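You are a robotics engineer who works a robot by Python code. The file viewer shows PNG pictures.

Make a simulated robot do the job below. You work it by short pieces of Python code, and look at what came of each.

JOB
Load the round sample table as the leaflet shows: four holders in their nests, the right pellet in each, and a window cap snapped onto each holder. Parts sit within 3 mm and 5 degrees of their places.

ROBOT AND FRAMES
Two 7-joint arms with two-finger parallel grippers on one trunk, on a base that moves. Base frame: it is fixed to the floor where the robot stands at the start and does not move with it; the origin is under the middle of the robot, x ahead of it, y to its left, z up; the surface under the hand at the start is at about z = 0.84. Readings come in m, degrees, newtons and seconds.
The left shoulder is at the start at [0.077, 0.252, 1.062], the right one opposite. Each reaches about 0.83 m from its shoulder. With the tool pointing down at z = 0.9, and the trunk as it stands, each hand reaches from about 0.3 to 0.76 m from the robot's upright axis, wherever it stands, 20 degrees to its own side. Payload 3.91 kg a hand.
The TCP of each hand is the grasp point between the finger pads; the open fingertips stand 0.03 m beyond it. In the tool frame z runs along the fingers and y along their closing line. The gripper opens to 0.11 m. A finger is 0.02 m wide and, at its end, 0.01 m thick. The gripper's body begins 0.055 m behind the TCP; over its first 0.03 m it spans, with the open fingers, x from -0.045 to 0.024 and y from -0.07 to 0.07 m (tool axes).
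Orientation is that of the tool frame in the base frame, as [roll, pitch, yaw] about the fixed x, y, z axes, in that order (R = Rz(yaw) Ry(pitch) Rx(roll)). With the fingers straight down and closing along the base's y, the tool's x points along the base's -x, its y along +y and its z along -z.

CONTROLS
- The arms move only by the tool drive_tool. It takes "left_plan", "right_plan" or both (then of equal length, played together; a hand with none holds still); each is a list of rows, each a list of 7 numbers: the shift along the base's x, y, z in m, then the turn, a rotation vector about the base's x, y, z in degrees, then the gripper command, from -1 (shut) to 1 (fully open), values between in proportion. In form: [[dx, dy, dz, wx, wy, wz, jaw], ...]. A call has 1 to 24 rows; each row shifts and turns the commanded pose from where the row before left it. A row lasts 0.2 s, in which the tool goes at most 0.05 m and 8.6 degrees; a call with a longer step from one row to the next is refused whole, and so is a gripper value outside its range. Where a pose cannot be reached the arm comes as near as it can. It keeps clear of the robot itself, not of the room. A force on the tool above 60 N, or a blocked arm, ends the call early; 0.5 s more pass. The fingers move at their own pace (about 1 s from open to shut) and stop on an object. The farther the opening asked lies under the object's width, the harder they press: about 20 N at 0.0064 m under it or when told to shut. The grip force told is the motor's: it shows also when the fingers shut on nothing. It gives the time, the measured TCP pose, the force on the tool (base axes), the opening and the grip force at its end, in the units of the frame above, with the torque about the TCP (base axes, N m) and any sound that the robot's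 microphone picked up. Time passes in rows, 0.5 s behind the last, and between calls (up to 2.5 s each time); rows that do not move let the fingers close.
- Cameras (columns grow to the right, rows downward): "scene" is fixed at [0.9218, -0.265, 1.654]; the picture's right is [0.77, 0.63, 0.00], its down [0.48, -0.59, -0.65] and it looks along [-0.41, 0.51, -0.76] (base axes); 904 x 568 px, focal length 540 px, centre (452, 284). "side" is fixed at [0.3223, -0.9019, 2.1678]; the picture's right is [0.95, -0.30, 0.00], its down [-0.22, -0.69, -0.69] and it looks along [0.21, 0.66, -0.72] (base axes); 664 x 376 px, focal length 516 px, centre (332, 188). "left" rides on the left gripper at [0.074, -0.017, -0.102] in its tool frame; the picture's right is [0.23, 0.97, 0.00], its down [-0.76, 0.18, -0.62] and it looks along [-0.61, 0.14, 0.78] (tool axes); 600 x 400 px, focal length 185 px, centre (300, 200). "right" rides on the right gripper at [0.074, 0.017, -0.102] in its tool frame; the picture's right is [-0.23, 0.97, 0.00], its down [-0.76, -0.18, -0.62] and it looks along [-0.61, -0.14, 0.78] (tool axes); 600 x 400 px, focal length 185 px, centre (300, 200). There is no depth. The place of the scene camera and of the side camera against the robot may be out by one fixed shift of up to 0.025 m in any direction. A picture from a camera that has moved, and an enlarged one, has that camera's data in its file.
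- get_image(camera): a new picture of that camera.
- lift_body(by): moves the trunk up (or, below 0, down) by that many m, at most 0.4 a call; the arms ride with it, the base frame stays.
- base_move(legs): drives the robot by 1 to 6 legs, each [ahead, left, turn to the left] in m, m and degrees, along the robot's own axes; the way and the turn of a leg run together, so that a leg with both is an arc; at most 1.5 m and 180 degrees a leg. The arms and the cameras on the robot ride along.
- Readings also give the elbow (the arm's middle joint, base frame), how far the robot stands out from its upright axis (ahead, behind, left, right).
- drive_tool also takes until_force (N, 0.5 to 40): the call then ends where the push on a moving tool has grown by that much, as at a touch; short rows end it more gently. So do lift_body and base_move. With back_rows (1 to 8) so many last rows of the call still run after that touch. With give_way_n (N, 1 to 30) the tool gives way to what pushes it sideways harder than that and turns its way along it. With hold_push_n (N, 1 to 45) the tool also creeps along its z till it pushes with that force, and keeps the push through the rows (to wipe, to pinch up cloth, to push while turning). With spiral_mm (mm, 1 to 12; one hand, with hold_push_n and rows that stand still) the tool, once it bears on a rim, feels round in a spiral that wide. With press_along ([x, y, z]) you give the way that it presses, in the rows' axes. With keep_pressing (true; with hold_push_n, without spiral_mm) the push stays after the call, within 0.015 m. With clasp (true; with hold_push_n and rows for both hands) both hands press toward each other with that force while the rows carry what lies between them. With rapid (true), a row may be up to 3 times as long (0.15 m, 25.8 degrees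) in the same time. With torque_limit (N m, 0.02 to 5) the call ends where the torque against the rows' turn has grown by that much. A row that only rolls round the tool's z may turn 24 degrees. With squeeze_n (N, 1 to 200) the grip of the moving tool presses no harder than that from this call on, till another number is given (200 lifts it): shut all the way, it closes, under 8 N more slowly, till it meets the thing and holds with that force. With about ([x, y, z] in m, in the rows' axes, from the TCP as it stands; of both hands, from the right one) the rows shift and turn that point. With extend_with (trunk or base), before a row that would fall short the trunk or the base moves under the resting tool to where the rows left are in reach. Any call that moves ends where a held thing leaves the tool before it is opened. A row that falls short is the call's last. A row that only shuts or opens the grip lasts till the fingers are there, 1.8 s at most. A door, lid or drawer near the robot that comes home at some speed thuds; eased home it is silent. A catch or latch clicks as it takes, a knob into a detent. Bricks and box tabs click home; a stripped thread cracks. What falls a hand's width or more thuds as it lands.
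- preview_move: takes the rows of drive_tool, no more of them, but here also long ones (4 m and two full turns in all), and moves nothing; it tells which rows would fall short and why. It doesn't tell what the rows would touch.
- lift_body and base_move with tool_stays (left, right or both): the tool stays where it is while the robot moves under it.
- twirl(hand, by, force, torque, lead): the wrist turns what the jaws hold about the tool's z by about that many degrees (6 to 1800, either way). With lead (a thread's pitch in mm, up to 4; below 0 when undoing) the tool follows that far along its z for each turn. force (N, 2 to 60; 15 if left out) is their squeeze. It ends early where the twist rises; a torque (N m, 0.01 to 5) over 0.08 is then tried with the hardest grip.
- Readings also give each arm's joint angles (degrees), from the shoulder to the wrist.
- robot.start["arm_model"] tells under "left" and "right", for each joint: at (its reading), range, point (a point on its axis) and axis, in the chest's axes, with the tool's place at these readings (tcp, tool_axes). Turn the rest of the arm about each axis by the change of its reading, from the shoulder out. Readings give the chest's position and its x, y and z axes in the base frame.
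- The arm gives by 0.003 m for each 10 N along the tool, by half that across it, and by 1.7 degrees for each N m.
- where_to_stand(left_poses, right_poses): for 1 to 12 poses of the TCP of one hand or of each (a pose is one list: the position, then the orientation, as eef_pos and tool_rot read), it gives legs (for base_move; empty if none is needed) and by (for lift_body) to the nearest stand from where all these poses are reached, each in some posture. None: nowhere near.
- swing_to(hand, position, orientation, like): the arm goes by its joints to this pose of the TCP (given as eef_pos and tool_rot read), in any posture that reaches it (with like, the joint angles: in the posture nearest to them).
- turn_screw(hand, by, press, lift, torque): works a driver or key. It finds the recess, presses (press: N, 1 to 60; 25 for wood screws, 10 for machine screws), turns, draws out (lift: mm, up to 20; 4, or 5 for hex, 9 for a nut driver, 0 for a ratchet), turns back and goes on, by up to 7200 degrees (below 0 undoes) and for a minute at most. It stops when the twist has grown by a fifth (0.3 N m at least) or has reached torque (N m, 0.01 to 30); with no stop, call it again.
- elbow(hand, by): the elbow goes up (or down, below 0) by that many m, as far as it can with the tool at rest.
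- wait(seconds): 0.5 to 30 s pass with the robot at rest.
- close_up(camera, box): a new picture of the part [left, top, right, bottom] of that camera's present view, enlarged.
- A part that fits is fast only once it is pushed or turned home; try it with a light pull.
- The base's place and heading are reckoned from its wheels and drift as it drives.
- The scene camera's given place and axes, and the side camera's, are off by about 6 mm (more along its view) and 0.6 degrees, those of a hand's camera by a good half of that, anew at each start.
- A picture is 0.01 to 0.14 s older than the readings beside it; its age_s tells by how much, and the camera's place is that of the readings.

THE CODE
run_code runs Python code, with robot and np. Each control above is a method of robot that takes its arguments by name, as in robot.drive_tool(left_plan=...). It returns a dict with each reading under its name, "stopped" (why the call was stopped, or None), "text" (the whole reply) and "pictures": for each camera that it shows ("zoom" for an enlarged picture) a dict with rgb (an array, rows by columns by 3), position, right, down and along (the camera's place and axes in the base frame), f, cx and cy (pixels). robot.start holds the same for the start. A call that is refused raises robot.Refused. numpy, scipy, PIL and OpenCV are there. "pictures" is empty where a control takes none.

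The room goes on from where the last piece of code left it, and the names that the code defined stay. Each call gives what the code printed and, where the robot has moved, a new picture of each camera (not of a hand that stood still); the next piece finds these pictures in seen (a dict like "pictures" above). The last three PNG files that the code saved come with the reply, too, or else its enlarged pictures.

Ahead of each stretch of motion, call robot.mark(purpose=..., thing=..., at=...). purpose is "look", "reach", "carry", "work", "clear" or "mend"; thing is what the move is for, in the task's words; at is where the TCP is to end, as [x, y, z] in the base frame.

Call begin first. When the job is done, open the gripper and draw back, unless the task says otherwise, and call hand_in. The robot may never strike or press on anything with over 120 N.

Request:
begin()

```text
The code runs in /workdir/runs/start0.
t: 0.0
left_eef_pos: [0.4058, 0.2921, 1.1702]
left_tool_rot: [180.0, 0.0, 180.0]
left_wrist_force: [1.1, 0.6, -0.5]
left_moment: [0.01, -0.02, -0.03]
left_finger_gap: 0.1101
left_grip_force: 0.2
left_joint angles: [17.1, 135.1, 44.8, 102.9, 137.6, -97.7, 40.5]
left_elbow: [0.1614, 0.4698, 1.2993]
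right_eef_pos: [0.4841, -0.1279, 1.1545]
right_tool_rot: [-180.0, 0.0, -180.0]
right_wrist_force: [0.2, -0.2, 0.1]
right_moment: [-0.02, -0.02, -0.02]
right_finger_gap: 0.1102
right_grip_force: 0.1
right_joint angles: [147.5, 25.9, -76.0, 85.9, -67.0, 115.2, -111.9]
right_elbow: [0.3582, -0.3713, 1.2028]
trunk travel left (down, up): [-0.325, 0.189]
robot x, y, heading: [0.0046, -0.0002, 0.3]
stands out: [0.532, 0.311, 0.553, 0.445]
chest position: [0.0598, 0.0004, 1.0718]
chest axes: [[0.8457, 0.0, -0.5337], [0.0, 1.0, 0.0], [0.5337, 0.0, 0.8457]]
at 0 s; pictures: scene, right, left, side
```

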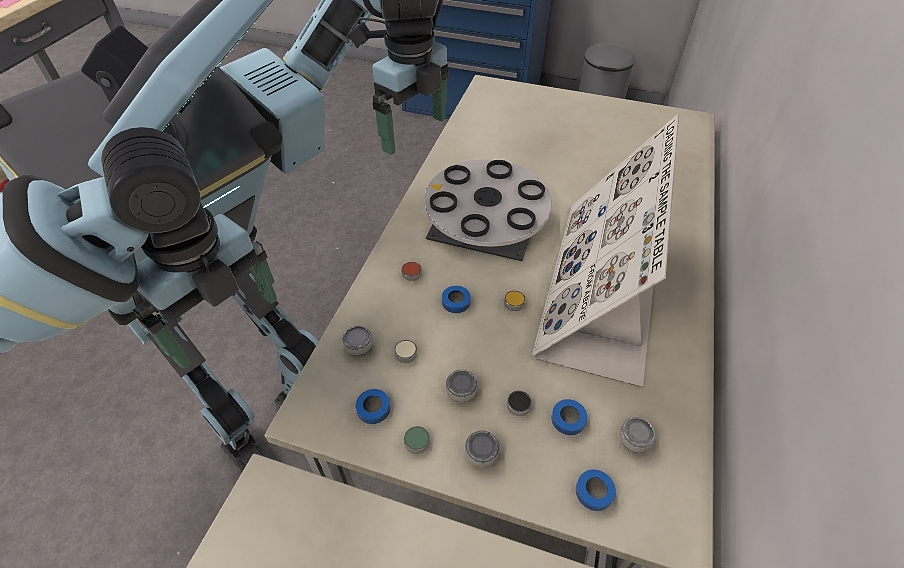

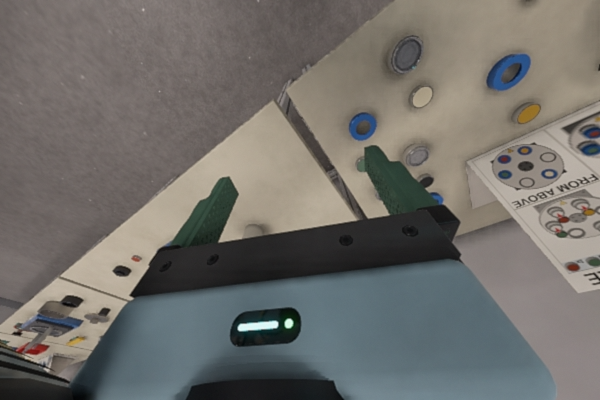

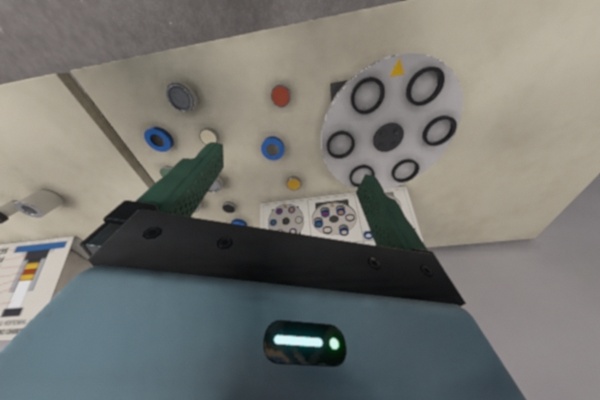

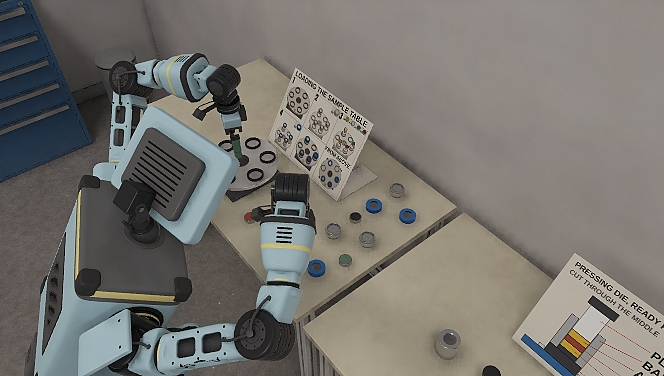

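```python
from PIL import Image
import cv2
print(robot.start.keys())
for k,v in robot.start['pictures'].items():
    print(k,{a:(b if a!='rgb' else b.shape) for a,b in v.items()})
r=robot.close_up(camera='side',box=[262,60,382,210])
z1=r['pictures']['zoom']; print({a:(b if a!='rgb' else b.shape) for a,b in z1.items()})
Image.fromarray(z1['rgb']).save('a.png')
r=robot.close_up(camera='scene',box=[520,105,700,370])
z2=r['pictures']['zoom']; print({a:(b if a!='rgb' else b.shape) for a,b in z2.items()})
Image.fromarray(z2['rgb']).save('b.png')
```

```text
dict_keys(['stopped', 'text', 't', 'left_eef_pos', 'left_tool_rot', 'left_wrist_force', 'left_moment', 'left_finger_gap', 'left_grip_force', 'left_joint angles', 'left_elbow', 'right_eef_pos', 'right_tool_rot', 'right_wrist_force', 'right_moment', 'right_finger_gap', 'right_grip_force', 'right_joint angles', 'right_elbow', 'trunk travel left (down, up)', 'robot x, y, heading', 'stands out', 'chest position', 'chest axes', 'pictures', 'arm_model'])
scene {'position': array([ 0.9218, -0.265 ,  1.654 ]), 'right': array([0.7747, 0.6323, 0.    ]), 'down': array([ 0.4788, -0.5866, -0.6532]), 'along': array([-0.413 ,  0.506 , -0.7572]), 'f': 540.3, 'cx': 452.0, 'cy': 284.0, 'age_s': 0.042, 'rgb': (568, 904, 3)}
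right {'position': array([ 0.4107, -0.1109,  1.2564]), 'right': array([ 2.280e-01,  9.737e-01, -2.000e-04]), 'down': array([ 0.7607, -0.178 ,  0.6243]), 'along': array([ 0.6078, -0.1425, -0.7813]), 'f': 185.3, 'cx': 300.0, 'cy': 200.0, 'age_s': 0.045, 'rgb': (400, 600, 3)}
left {'position': array([0.3316, 0.2744, 1.2722]), 'right': array([-2.265e-01,  9.741e-01, -3.000e-04]), 'down': array([0.7617, 0.1773, 0.6233]), 'along': array([ 0.6071,  0.1409, -0.782 ]), 'f': 185.3, 'cx': 300.0, 'cy': 200.0, 'age_s': 0.028, 'rgb': (400, 600, 3)}
side {'position': array([ 0.3223, -0.9019,  2.1678]), 'right': array([ 0.9538, -0.3003,  0.    ]), 'down': array([-0.2167, -0.6882, -0.6924]), 'along': array([ 0.208 ,  0.6605, -0.7215]), 'f': 516.5, 'cx': 332.0, 'cy': 188.0, 'age_s': 0.039, 'rgb': (376, 664, 3)}
{'position': array([ 0.3223, -0.9019,  2.1678]), 'right': array([ 0.9538, -0.3003,  0.    ]), 'down': array([-0.2167, -0.6882, -0.6924]), 'along': array([ 0.208 ,  0.6605, -0.7215]), 'f': 1294.8, 'cx': 357.1, 'cy': 320.9, 'age_s': 0.039, 'rgb': (376, 664, 3)}
{'position': array([ 0.9218, -0.265 ,  1.654 ]), 'right': array([0.7747, 0.6323, 0.    ]), 'down': array([ 0.4788, -0.5866, -0.6532]), 'along': array([-0.413 ,  0.506 , -0.7572]), 'f': 1158.1, 'cx': 113.3, 'cy': 383.7, 'age_s': 0.042, 'rgb': (568, 904, 3)}
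at 0 s; pictures: a.png, b.png
```

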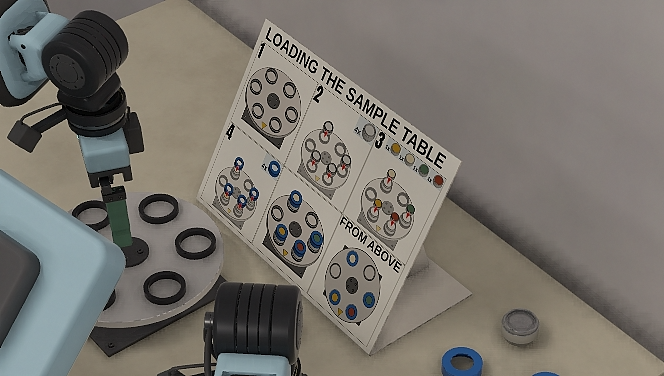

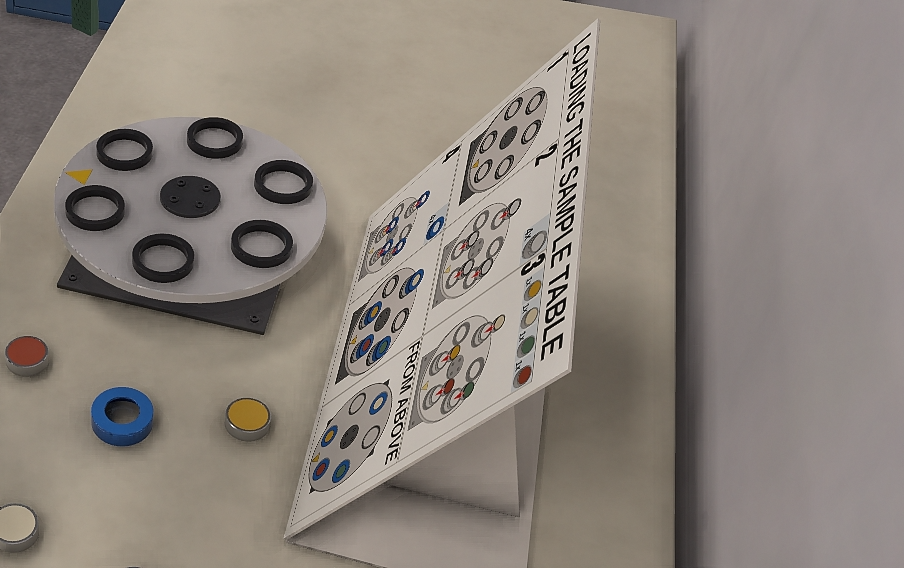

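```python
def zoom(cam,box):
    return robot.close_up(camera=cam,box=box)['pictures']['zoom']
def ray(p,u,v):
    d=np.array(p['along'])+np.array(p['right'])*(u-p['cx'])/p['f']+np.array(p['down'])*(v-p['cy'])/p['f']
    return np.array(p['position']),d/np.linalg.norm(d)
def onz(p,u,v,z):
    o,d=ray(p,u,v); return o+d*(z-o[2])/d[2]
def proj(p,X):
    X=np.asarray(X,float)-np.array(p['position'])
    zz=X@np.array(p['along'])
    return np.stack([p['cx']+p['f']*(X@np.array(p['right']))/zz,p['cy']+p['f']*(X@np.array(p['down']))/zz],-1)
def tri(*rays):
    A=np.zeros((3,3));b=np.zeros(3)
    for o,d in rays:
        M=np.eye(3)-np.outer(d,d);A+=M;b+=M@o
    X=np.linalg.solve(A,b)
    return X,[float(np.linalg.norm(np.cross(X-o,d))) for o,d in rays]
cs=[(265,18),(462,161),(369,354),(198,201)]
cc=[(598,19),(571,372),(285,540),(369,219)]
C=[]
for a,b in zip(cs,cc):
    X,e=tri(ray(z1,*a),ray(z2,*b));print(X,e);C.append(X)
def plane_view(ps,O,ex,ey,W,H,res):
    out=np.zeros((H,W,3),np.uint8)
    jj,ii=np.meshgrid(np.arange(W),np.arange(H))
    X=O+jj[...,None]*res*ex+ii[...,None]*res*ey
    for p in ps:
        uv=proj(p,X).astype(np.float32)
        im=cv2.remap(p['rgb'],uv[...,0]-.5,uv[...,1]-.5,cv2.INTER_CUBIC)
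        h,w=p['rgb'].shape[:2]
        m=(uv[...,0]>1)&(uv[...,0]<w-1)&(uv[...,1]>1)&(uv[...,1]<h-1)
        out[m]=im[m]
    return out
ex=C[1]-C[0];Lx=np.linalg.norm(ex);ex/=Lx
ey=C[3]-C[0];Ly=np.linalg.norm(ey);ey/=Ly
print(Lx,Ly)
ps=[zoom('scene',[520,y,670,y+94]) for y in (105,190,275)]
ps+=[zoom('scene',[600,y,750,y+94]) for y in (105,190)]
Image.fromarray(plane_view(ps,C[0],ex,ey,int(Lx/.00025),int(Ly/.00025),.00025)).save('a.png')
ps=[zoom('side',[262,y,373,y+63]) for y in (60,100,150)]
Image.fromarray(plane_view(ps,C[0],ex,ey,int(Lx/.00025),int(Ly/.00025),.00025)).save('b.png')
```

```text
[0.68297288 0.69147971 1.10587238] [0.003520624939311131, 0.003520624939311519]
[0.84014515 0.29143357 1.11070458] [0.003550171230153619, 0.0035501712301533547]
[0.69869777 0.2323666  0.85282142] [0.003627323803933669, 0.003627323803933643]
[0.54473373 0.62275201 0.84804977] [0.0022101499906060514, 0.0022101499906058203]
0.4298411170172253 0.30050966105721744
at 0 s; pictures: a.png, b.png
```

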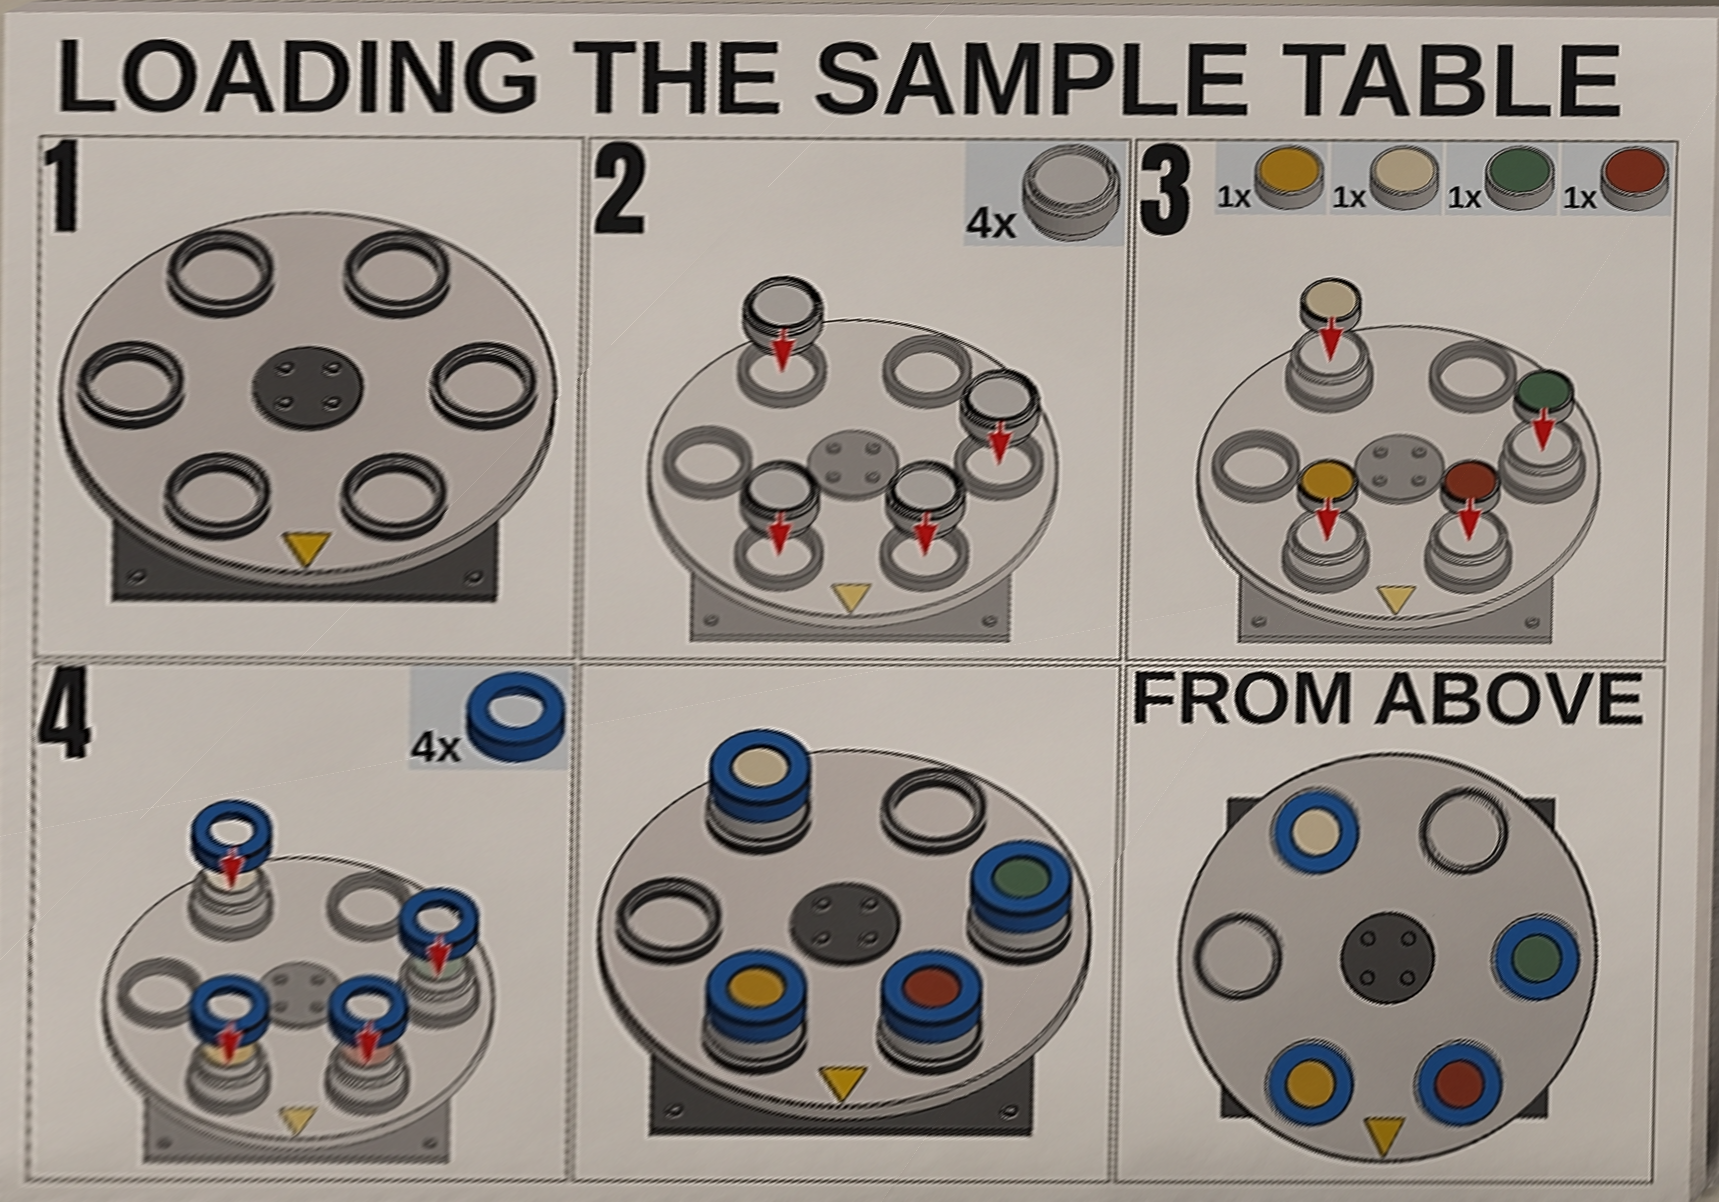

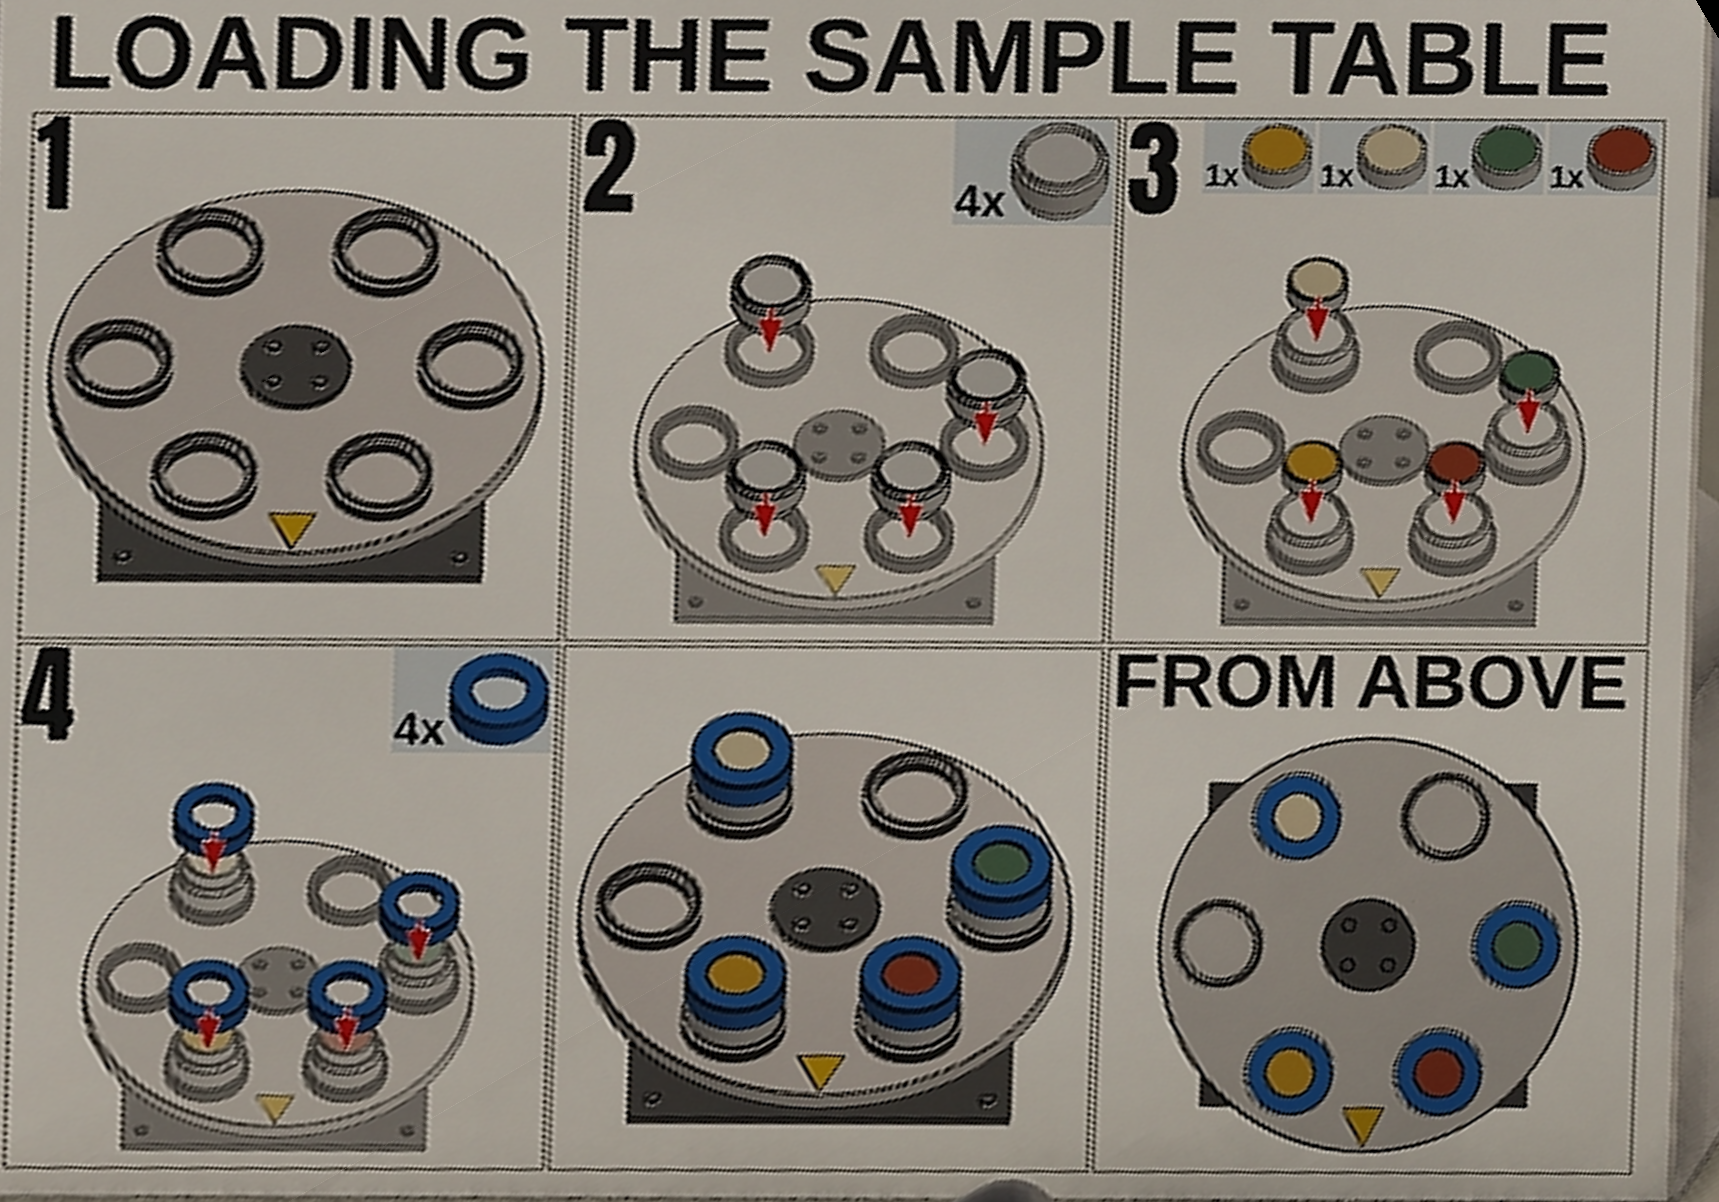

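```python
S={}
S['tab']=zoom('scene',[412,160,563,262]);Image.fromarray(S['tab']['rgb']).save('a.png')
S['p1']=zoom('scene',[335,320,486,415]);Image.fromarray(S['p1']['rgb']).save('b.png')
S['p2']=zoom('scene',[520,400,671,515]);Image.fromarray(S['p2']['rgb']).save('c.png')
print(robot.start['arm_model'])
```

```text
{'left': {'at': [17.06, 135.07, 44.77, 102.9, 137.56, -97.68, 40.53], 'range': [[-66.0, 170.0], [-23.0, 147.0], [-147.0, 147.0], [2.0, 144.0], [-164.0, 164.0], [-115.0, 115.0], [-172.0, 172.0]], 'point': [[0.02, 0.182, 0.0], [0.02, 0.252, 0.0], [-0.0007, 0.3225, 0.0676], [-0.0331, 0.4721, 0.2458], [0.02, 0.4261, 0.3208], [0.1381, 0.2916, 0.4285], [0.1675, 0.2916, 0.382]], 'axis': [[0.0, -1.0, 0.0], [0.956, 0.0, 0.2934], [0.2077, -0.7062, -0.6768], [0.8204, 0.5026, -0.2727], [-0.5657, 0.6438, -0.5154], [-0.5491, -0.7603, -0.347], [-0.5341, -0.0001, 0.8454]], 'slides': [False, False, False, False, False, False, False], 'tcp': [0.2396, 0.2916, 0.2678], 'tool_axes': [[-0.8454, -0.0004, -0.5341], [-0.0004, 1.0, -0.0001], [0.5341, 0.0001, -0.8454]]}, 'right': {'at': [147.5, 25.88, -76.03, 85.87, -67.0, 115.16, -111.93], 'range': [[-66.0, 170.0], [-23.0, 147.0], [-147.0, 147.0], [2.0, 144.0], [-164.0, 164.0], [-115.0, 115.0], [-172.0, 172.0]], 'point': [[0.02, -0.182, 0.0], [0.02, -0.252, 0.0], [0.0683, -0.2956, 0.0758], [0.1816, -0.3711, 0.2671], [0.2018, -0.3035, 0.3419], [0.2141, -0.1282, 0.4548], [0.2435, -0.1281, 0.4083]], 'axis': [[0.0, -1.0, 0.0], [0.8434, 0.0, -0.5374], [0.4835, -0.4365, 0.7588], [-0.875, -0.2172, 0.4326], [0.0588, 0.8394, 0.5404], [-0.7842, 0.3738, -0.4953], [0.5341, 0.0003, -0.8454]], 'slides': [False, False, False, False, False, False, False], 'tcp': [0.3156, -0.1281, 0.2942], 'tool_axes': [[-0.8454, 0.0004, -0.5341], [0.0002, 1.0, 0.0005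], [0.5341, 0.0003, -0.8454]]}}
at 0 s; pictures: a.png, b.png, c.png
```

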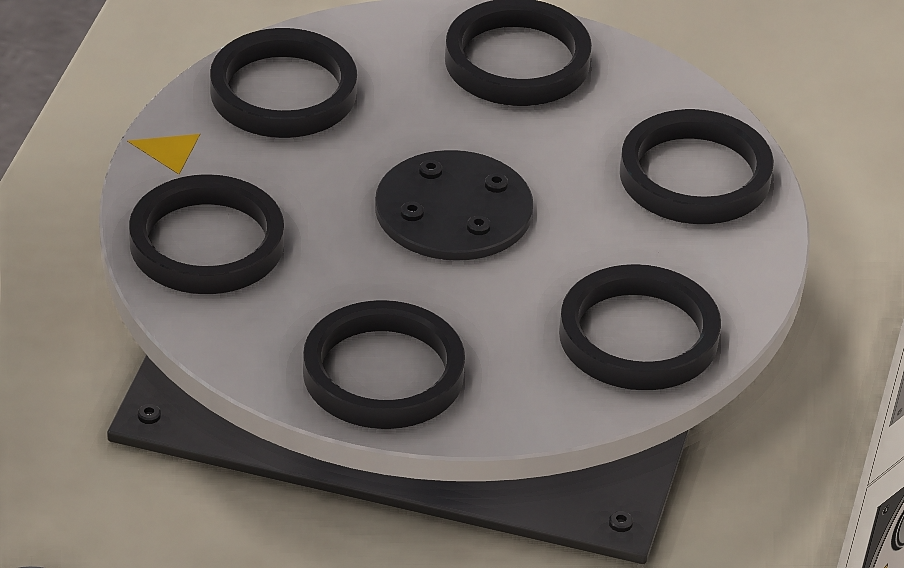

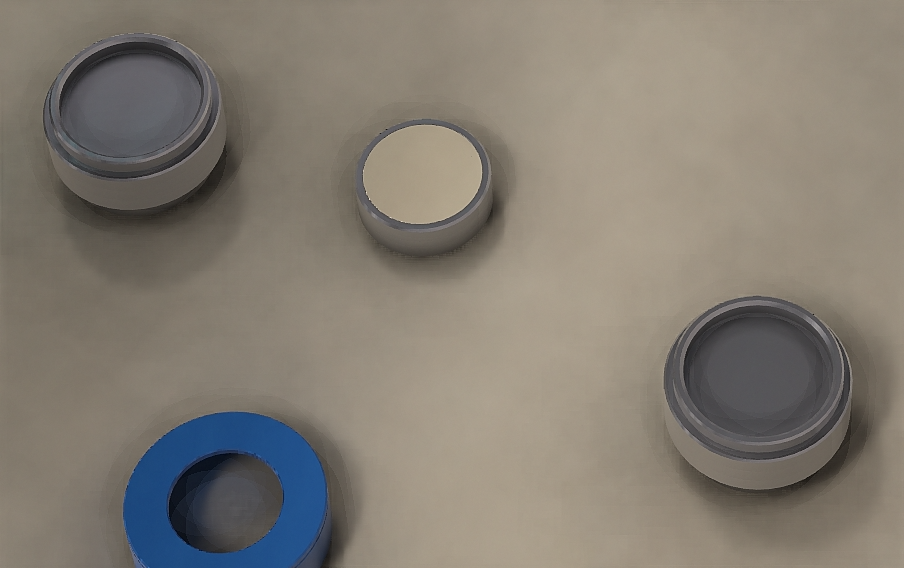

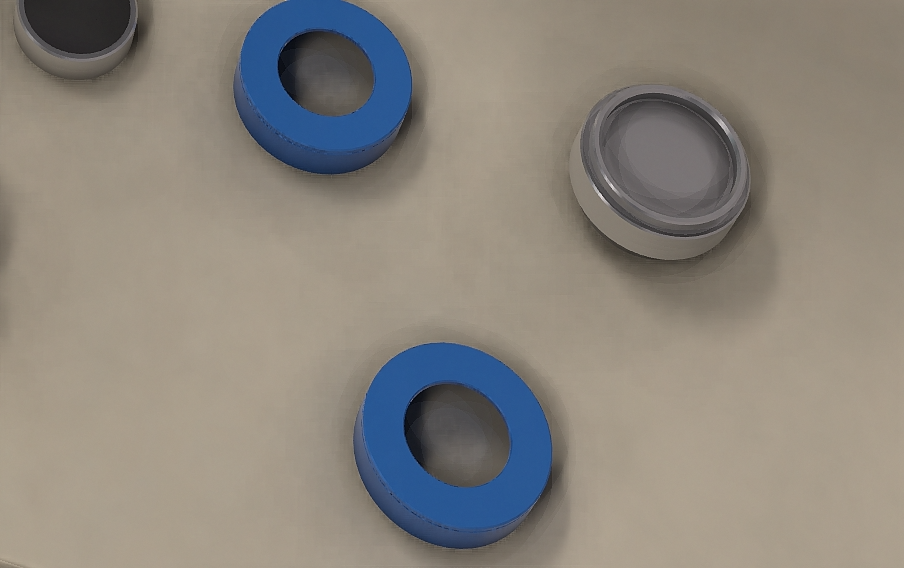

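```python
S['L1']=zoom('left',[310,45,475,195]);Image.fromarray(S['L1']['rgb']).save('a.png')
S['L2']=zoom('left',[135,70,315,235]);Image.fromarray(S['L2']['rgb']).save('b.png')
S['R1']=zoom('right',[340,25,560,210]);Image.fromarray(S['R1']['rgb']).save('c.png')
P0=robot.start['pictures']
sc=dict(red=(411,269),cap1=(456,296),yellow=(515,298),h1=(357,337),cream=(405,349),h2=(461,382),black=(519,400),cap2=(373,403),green=(417,438),h3=(482,445),cap3=(569,414),h4=(638,431),cap4=(596,487))
for k,v in sc.items(): print(k,onz(P0['scene'],*v,0.855).round(4))
for k,v in dict(nY=(457,173),nR=(443,200),nG=(475,223),n4=(520,217),n5=(532,188),nC=(499,167),c=(487,196),tri=(437,186)).items(): print(k,onz(P0['scene'],*v,0.88).round(4))
for v in [(266,436),(475,76),(714,113),(253,455)]: print(onz(P0['scene'],*v,0.84).round(3))
```

```text
red [0.3974 0.2478 0.855 ]
cap1 [0.5111 0.2503 0.855 ]
yellow [0.6016 0.3177 0.855 ]
h1 [0.4332 0.0631 0.855 ]
cream [0.5176 0.0987 0.855 ]
h2 [0.636  0.1092 0.855 ]
black [0.7312 0.1432 0.855 ]
cap2 [ 0.5486 -0.0129  0.855 ]
green [ 0.6451 -0.0127  0.855 ]
h3 [0.731  0.0425 0.855 ]
cap3 [0.8082 0.1735 0.855 ]
h4 [0.9081 0.2171 0.855 ]
cap4 [0.9006 0.0969 0.855 ]
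nY [0.2954 0.5206 0.88  ]
nR [0.3311 0.4276 0.88  ]
nG [0.4302 0.4135 0.88  ]
n4 [0.4927 0.4885 0.88  ]
n5 [0.459  0.5847 0.88  ]
nC [0.357  0.5999 0.88  ]
c [0.3976 0.4991 0.88  ]
tri [0.29   0.4558 0.88  ]
[ 0.45  -0.158  0.84 ]
[0.013 0.956 0.84 ]
[0.643 1.211 0.84 ]
[ 0.46  -0.191  0.84 ]
at 0 s; pictures: a.png, b.png, c.png
```

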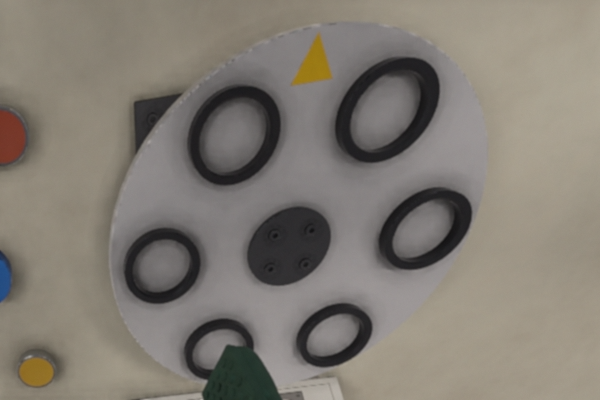

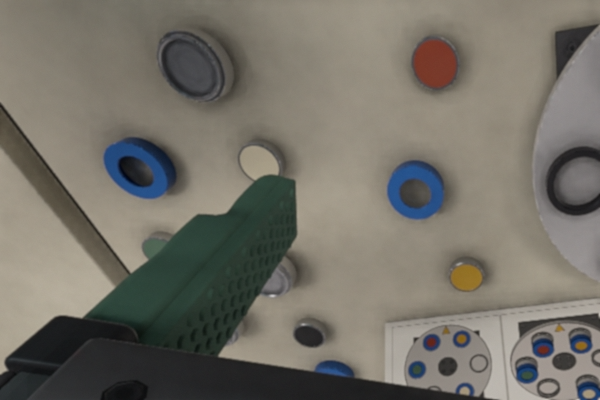

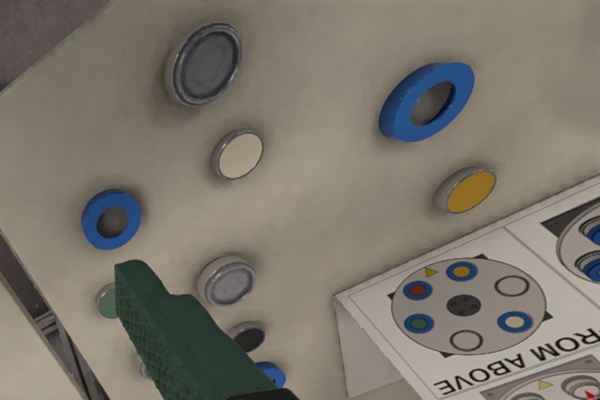

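```python
pos={k:onz(P0['scene'],*v,0.855) for k,v in sc.items()}
for k,v in dict(nY=(457,173),nR=(443,200),nG=(475,223),nC=(499,167)).items(): pos[k]=onz(P0['scene'],*v,0.88)
def poses(names,yaw):
    return [[pos[k][0],pos[k][1],0.875 if k[0]!='n' else 0.93,180,0,180+yaw] for k in names]
names=['h1','h4','cap4','cap2','green','red','yellow','nY','nR','nG','nC']
for yaw in (21,45,0):
    for hand in ('left','right'):
        try:
            r=robot.where_to_stand(**{hand+'_poses':poses(names,yaw)})
            print(yaw,hand,r['text'] if r else r)
        except Exception as e: print(yaw,hand,e)
r=robot.close_up(camera='scene',box=[0,0,450,500]);Image.fromarray(r['pictures']['zoom']['rgb']).save('a.png')
r=robot.close_up(camera='side',box=[0,40,400,376]);Image.fromarray(r['pictures']['zoom']['rgb']).save('b.png')
```

```text
21 left legs: None
by: None
21 right legs: None
by: None
45 left legs: None
by: None
45 right legs: None
by: None
0 left legs: None
by: None
0 right legs: None
by: None
at 0 s; pictures: scene, side, a.png, b.png
```

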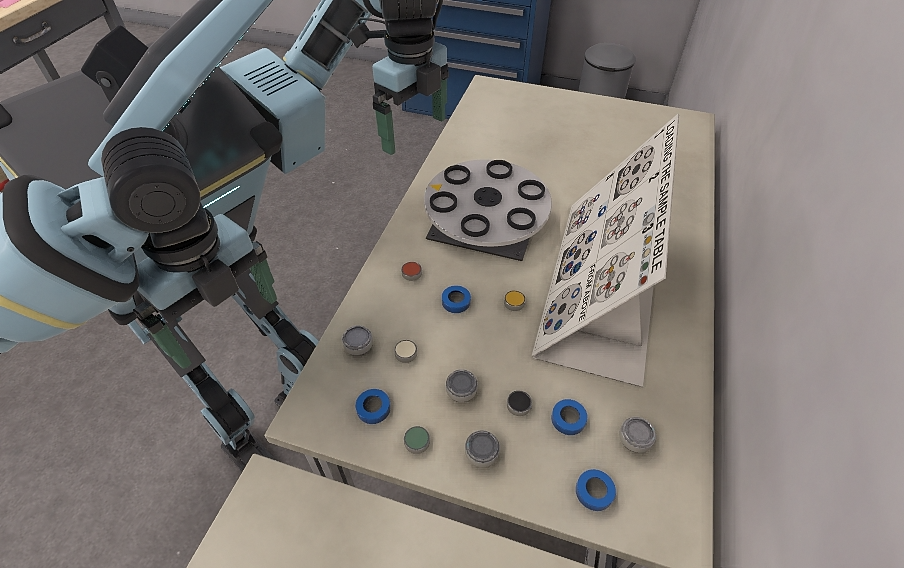

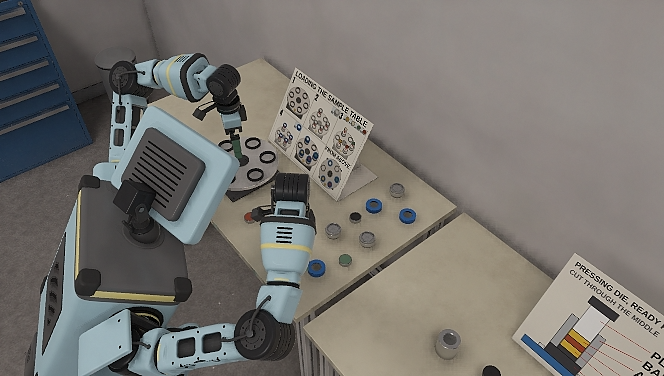

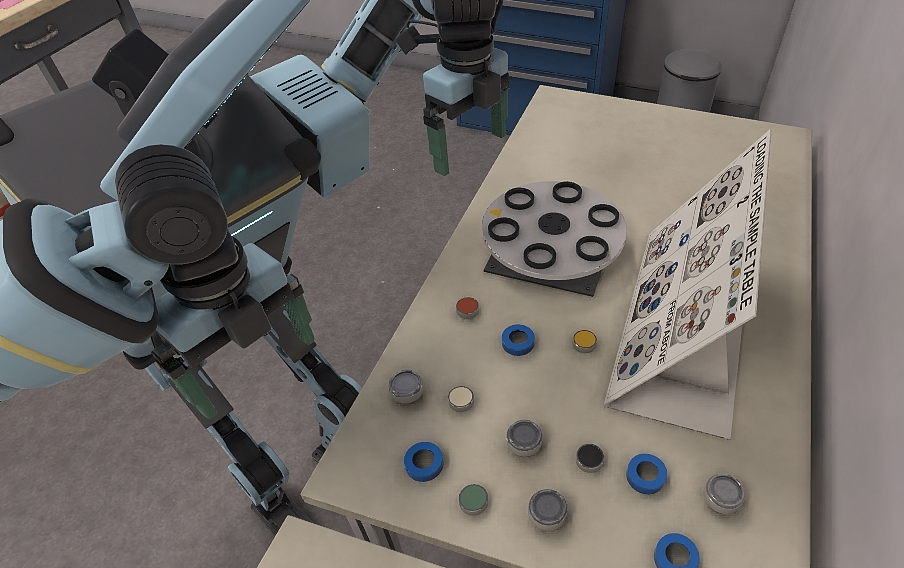

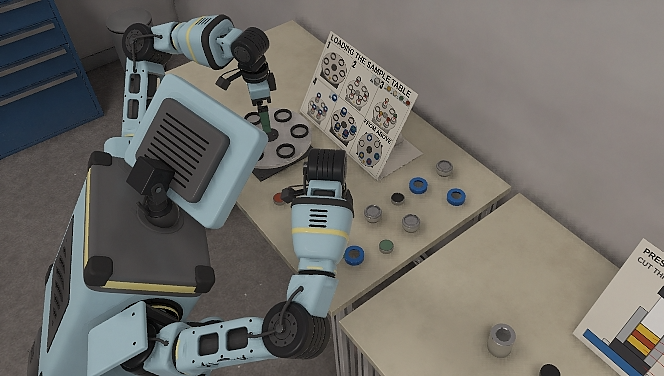

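```python
import time
def wts(hand,names,yaw=21):
    t=time.time()
    r=robot.where_to_stand(**{hand+'_poses':poses(names,yaw)})
    print(hand,names,yaw,'->',r['text'].replace('\n',' | '),round(time.time()-t,1))
for hand in ('left','right'):
    for names in (['h4'],['cap4'],['h3'],['h2'],['h1'],['nY','nR','nG','nC'],['h4','cap4','nG','nR'],['h4','cap4','nY','nC','nG','nR'],['h4','cap4','h1','red']):
        wts(hand,names)
```

```text
left ['h4'] 21 -> legs: [[0.15, 0.075, 0.0], [0.0, 0.0, -60.0]] | by: 0.0 0.5
left ['cap4'] 21 -> legs: [[0.15, 0.0, 0.0], [0.0, 0.0, -60.0]] | by: 0.0 0.5
left ['h3'] 21 -> legs: [[0.15, -0.15, 0.0]] | by: 0.0 0.3
left ['h2'] 21 -> legs: [[0.075, 0.0, 0.0]] | by: 0.0 0.3
left ['h1'] 21 -> legs: [] | by: 0.0 0.3
left ['nY', 'nR', 'nG', 'nC'] 21 -> legs: [] | by: 0.0 0.4
left ['h4', 'cap4', 'nG', 'nR'] 21 -> legs: [[0.15, 0.075, 0.0], [0.0, 0.0, -60.0]] | by: 0.0 0.5
left ['h4', 'cap4', 'nY', 'nC', 'nG', 'nR'] 21 -> legs: [[0.15, 0.075, 0.0], [0.0, 0.0, -60.0]] | by: 0.0 0.3
left ['h4', 'cap4', 'h1', 'red'] 21 -> legs: None | by: None 0.4
right ['h4'] 21 -> legs: [[0.15, 0.15, 0.0], [0.0, 0.0, 60.0]] | by: 0.0 0.7
right ['cap4'] 21 -> legs: [[0.225, 0.15, 0.0], [0.0, 0.0, 30.0]] | by: 0.0 0.6
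right ['h3'] 21 -> legs: [[0.15, 0.0, 0.0], [0.0, 0.0, 15.0]] | by: 0.0 0.4
right ['h2'] 21 -> legs: [[0.15, 0.075, 0.0]] | by: 0.0 0.5
right ['h1'] 21 -> legs: [] | by: 0.0 0.4
right ['nY', 'nR', 'nG', 'nC'] 21 -> legs: [[0.0, 0.45, 0.0]] | by: 0.0 0.5
right ['h4', 'cap4', 'nG', 'nR'] 21 -> legs: [[0.15, 0.15, 0.0], [0.0, 0.0, 60.0]] | by: 0.0 0.5
right ['h4', 'cap4', 'nY', 'nC', 'nG', 'nR'] 21 -> legs: [[0.15, 0.15, 0.0], [0.0, 0.0, 60.0]] | by: 0.0 0.5
right ['h4', 'cap4', 'h1', 'red'] 21 -> legs: None | by: None 0.6
at 0 s; pictures: scene, side
```

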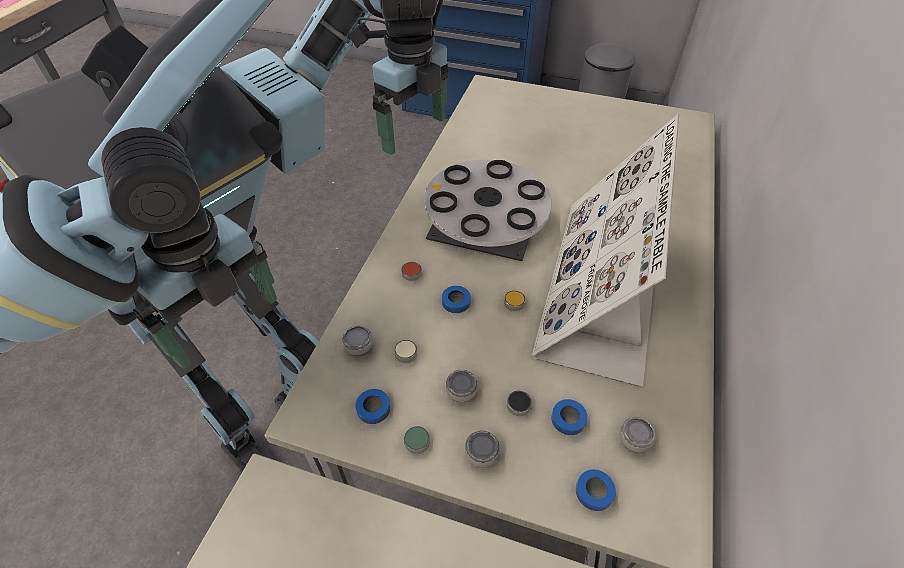

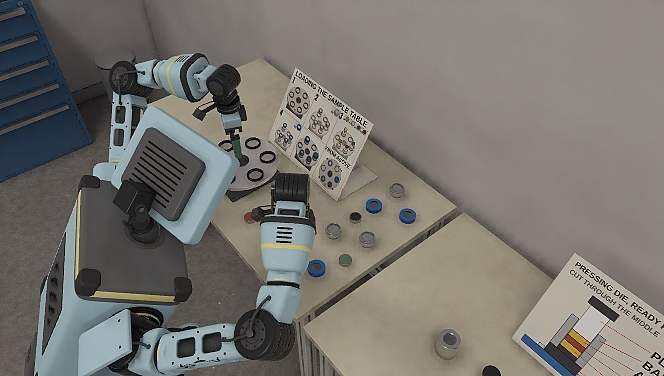

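```python
r=zoom('scene',[100,200,400,500]);Image.fromarray(r['rgb']).save('a.png')
from scipy.spatial.transform import Rotation as Rot
from scipy.optimize import least_squares
AM=robot.start['arm_model']
def fk(hand,q):
    m=AM[hand];R=np.eye(3);t=np.zeros(3);pts=[];axs=[]
    for i in range(7):
        p=np.array(m['point'][i]);a=np.array(m['axis'][i]);a=a/np.linalg.norm(a)
        pts.append(R@p+t);axs.append(R@a)
        Ri=Rot.from_rotvec(a*np.radians(q[i]-m['at'][i])).as_matrix()
        t=R@(p-Ri@p)+t;R=R@Ri
    return R@np.array(m['tcp'])+t,R@np.array(m['tool_axes']).T,np.array(pts),np.array(axs)
Rc=np.array(robot.start['chest axes']).T;pc=np.array(robot.start['chest position'])
for h in AM:
    p,R,pts,_=fk(h,AM[h]['at']);print(pc+Rc@p,(Rc@R).round(3));print((pts@Rc.T+pc).round(3))
    for e in (2,20,40,100,130,144):
        q=list(AM[h]['at']);q[3]=e;_,_,pts,_=fk(h,q);print(e,np.linalg.norm(pts[5]-pts[1]).round(3),end='; ')
print()
for hand,k in (('left','h2'),('left','h3'),('left','h4'),('right','h4'),('left','green'),('left','yellow')):
    cur=np.array(robot.start[hand+'_eef_pos']);d=np.array([*pos[k][:2],0.875])-cur
    r=robot.preview_move(**{hand+'_plan':[[*d,0,0,0,1]]});print(hand,k,r['text'])
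```

```text
[0.40535458 0.292      1.17040394] [[-1. -0.  0.]
 [-0.  1.  0.]
 [-0.  0. -1.]]
[[0.077 0.182 1.061]
 [0.077 0.252 1.061]
 [0.095 0.323 1.129]
 [0.163 0.473 1.297]
 [0.248 0.426 1.332]
 [0.405 0.292 1.36 ]
 [0.405 0.292 1.305]]
2 0.641; 20 0.641; 40 0.622; 100 0.458; 130 0.326; 144 0.256; [ 0.48371746 -0.1277      1.15216922] [[-1.  0.  0.]
 [ 0.  1.  0.]
 [-0.  0. -1.]]
[[ 0.077 -0.182  1.061]
 [ 0.077 -0.252  1.061]
 [ 0.158 -0.295  1.099]
 [ 0.356 -0.371  1.201]
 [ 0.413 -0.303  1.253]
 [ 0.484 -0.128  1.342]
 [ 0.484 -0.128  1.287]]
2 0.641; 20 0.641; 40 0.622; 100 0.458; 130 0.326; 144 0.256; 
left h2 left hand would fall short: row 1 (row 1: joint 2 at its end (1 is at the shoulder); short by 0.145 m and 0.0 degrees; another posture of the arm reaches the last pose; with extend_with the robot looks for a place from which the rows are in reach)
left h3 left hand would fall short: row 1 (row 1: joint 2 at its end (1 is at the shoulder); short by 0.282 m and 0.0 degrees; no clear posture reaches the last pose from here; it does with the base 0.1 m ahead and 0.0 to the left; it does with the tool turned by [0.0, -30.0, 0.0] degrees about the base axes; with extend_with the robot looks for a place from which the rows are in reach)
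left h4 left hand would fall short: row 1 (row 1: joint 2 at its end (1 is at the shoulder); short by 0.344 m and 0.0 degrees; no clear posture reaches the last pose from here; it does with the base 0.3 m ahead and 0.0 to the left; with extend_with the robot looks for a place from which the rows are in reach)
right h4 right hand would fall short: row 1 (row 1: the arm would meet the robot's body; short by 0.396 m and 0.0 degrees; no clear posture reaches the last pose from here; it does with the base 0.318 m ahead and 0.318 to the left; with extend_with the robot looks for a place from which the rows are in reach)
left green left hand would fall short: row 1 (row 1: joint 2 at its end (1 is at the shoulder); short by 0.268 m and 0.0 degrees; another posture of the arm reaches the last pose; with extend_with the robot looks for a place from which the rows are in reach)
left yellow every row is in reach
at 0 s; pictures: scene, side, a.png
```

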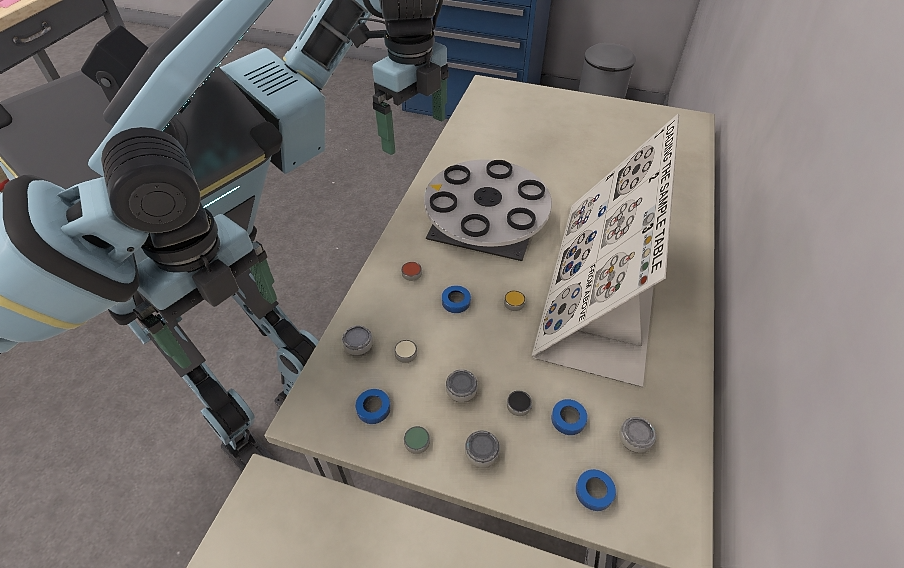

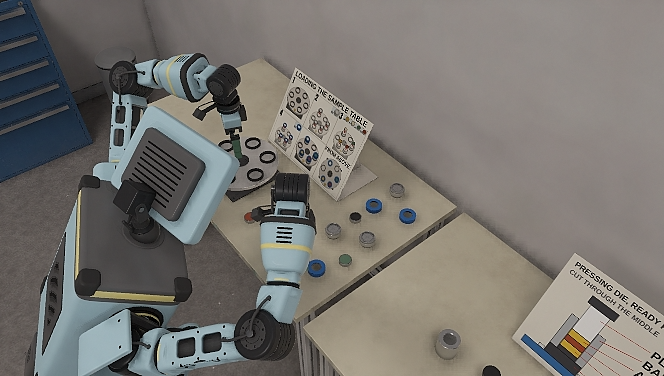

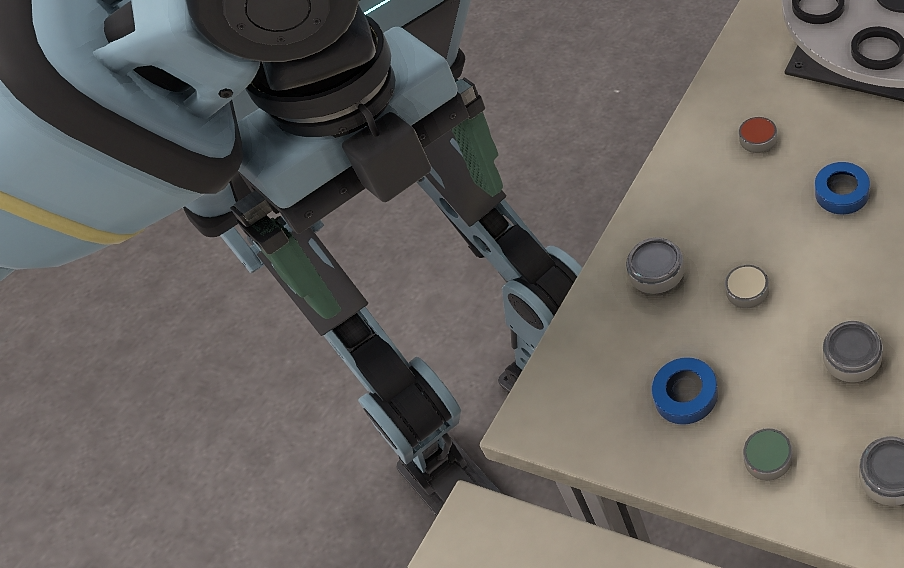

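```python
def zoom_at(cam,X,p0=None,mag=6):
    p0=p0 or P0[cam]
    h,w=p0['rgb'].shape[:2]
    u,v=proj(p0,X);bw,bh=w/mag,h/mag
    l=min(max(u-bw/2,0),w-bw);t=min(max(v-bh/2,0),h-bh)
    return zoom(cam,[float(l),float(t),float(l+bw),float(t+bh)])
pos['n4']=onz(P0['scene'],520,217,.88);pos['n5']=onz(P0['scene'],532,188,.88);pos['hub']=onz(P0['scene'],487,196,.88)
ZS={k:zoom_at('scene',pos[k]) for k in pos}
ZD={k:zoom_at('side',pos[k]) for k in pos}
def crop(p,X,half,scale):
    u,v=proj(p,X);M=np.array([[scale,0,-(u-half-.5)*scale-.5],[0,scale,-(v-half-.5)*scale-.5]])
    return cv2.warpAffine(p['rgb'],M,(int(2*half*scale),int(2*half*scale)),flags=cv2.INTER_CUBIC)
def gam(im,g=0.7): return (255*(im/255.)**g).astype(np.uint8)
Image.fromarray(gam(np.vstack([np.hstack([crop(ZS[k],pos[k],125,3) for k in ('h1','h3')]),np.hstack([crop(ZS[k],pos[k],125,3) for k in ('cap2','nG')])]))).save('a.png')
Image.fromarray(gam(np.vstack([np.hstack([crop(ZD[k],pos[k],75,4) for k in ('h2','h3','h4')]),np.hstack([crop(ZD[k],pos[k],75,4) for k in ('cap2','green','n4')])]))).save('b.png')
```

```text
at 0 s; pictures: a.png, b.png
```

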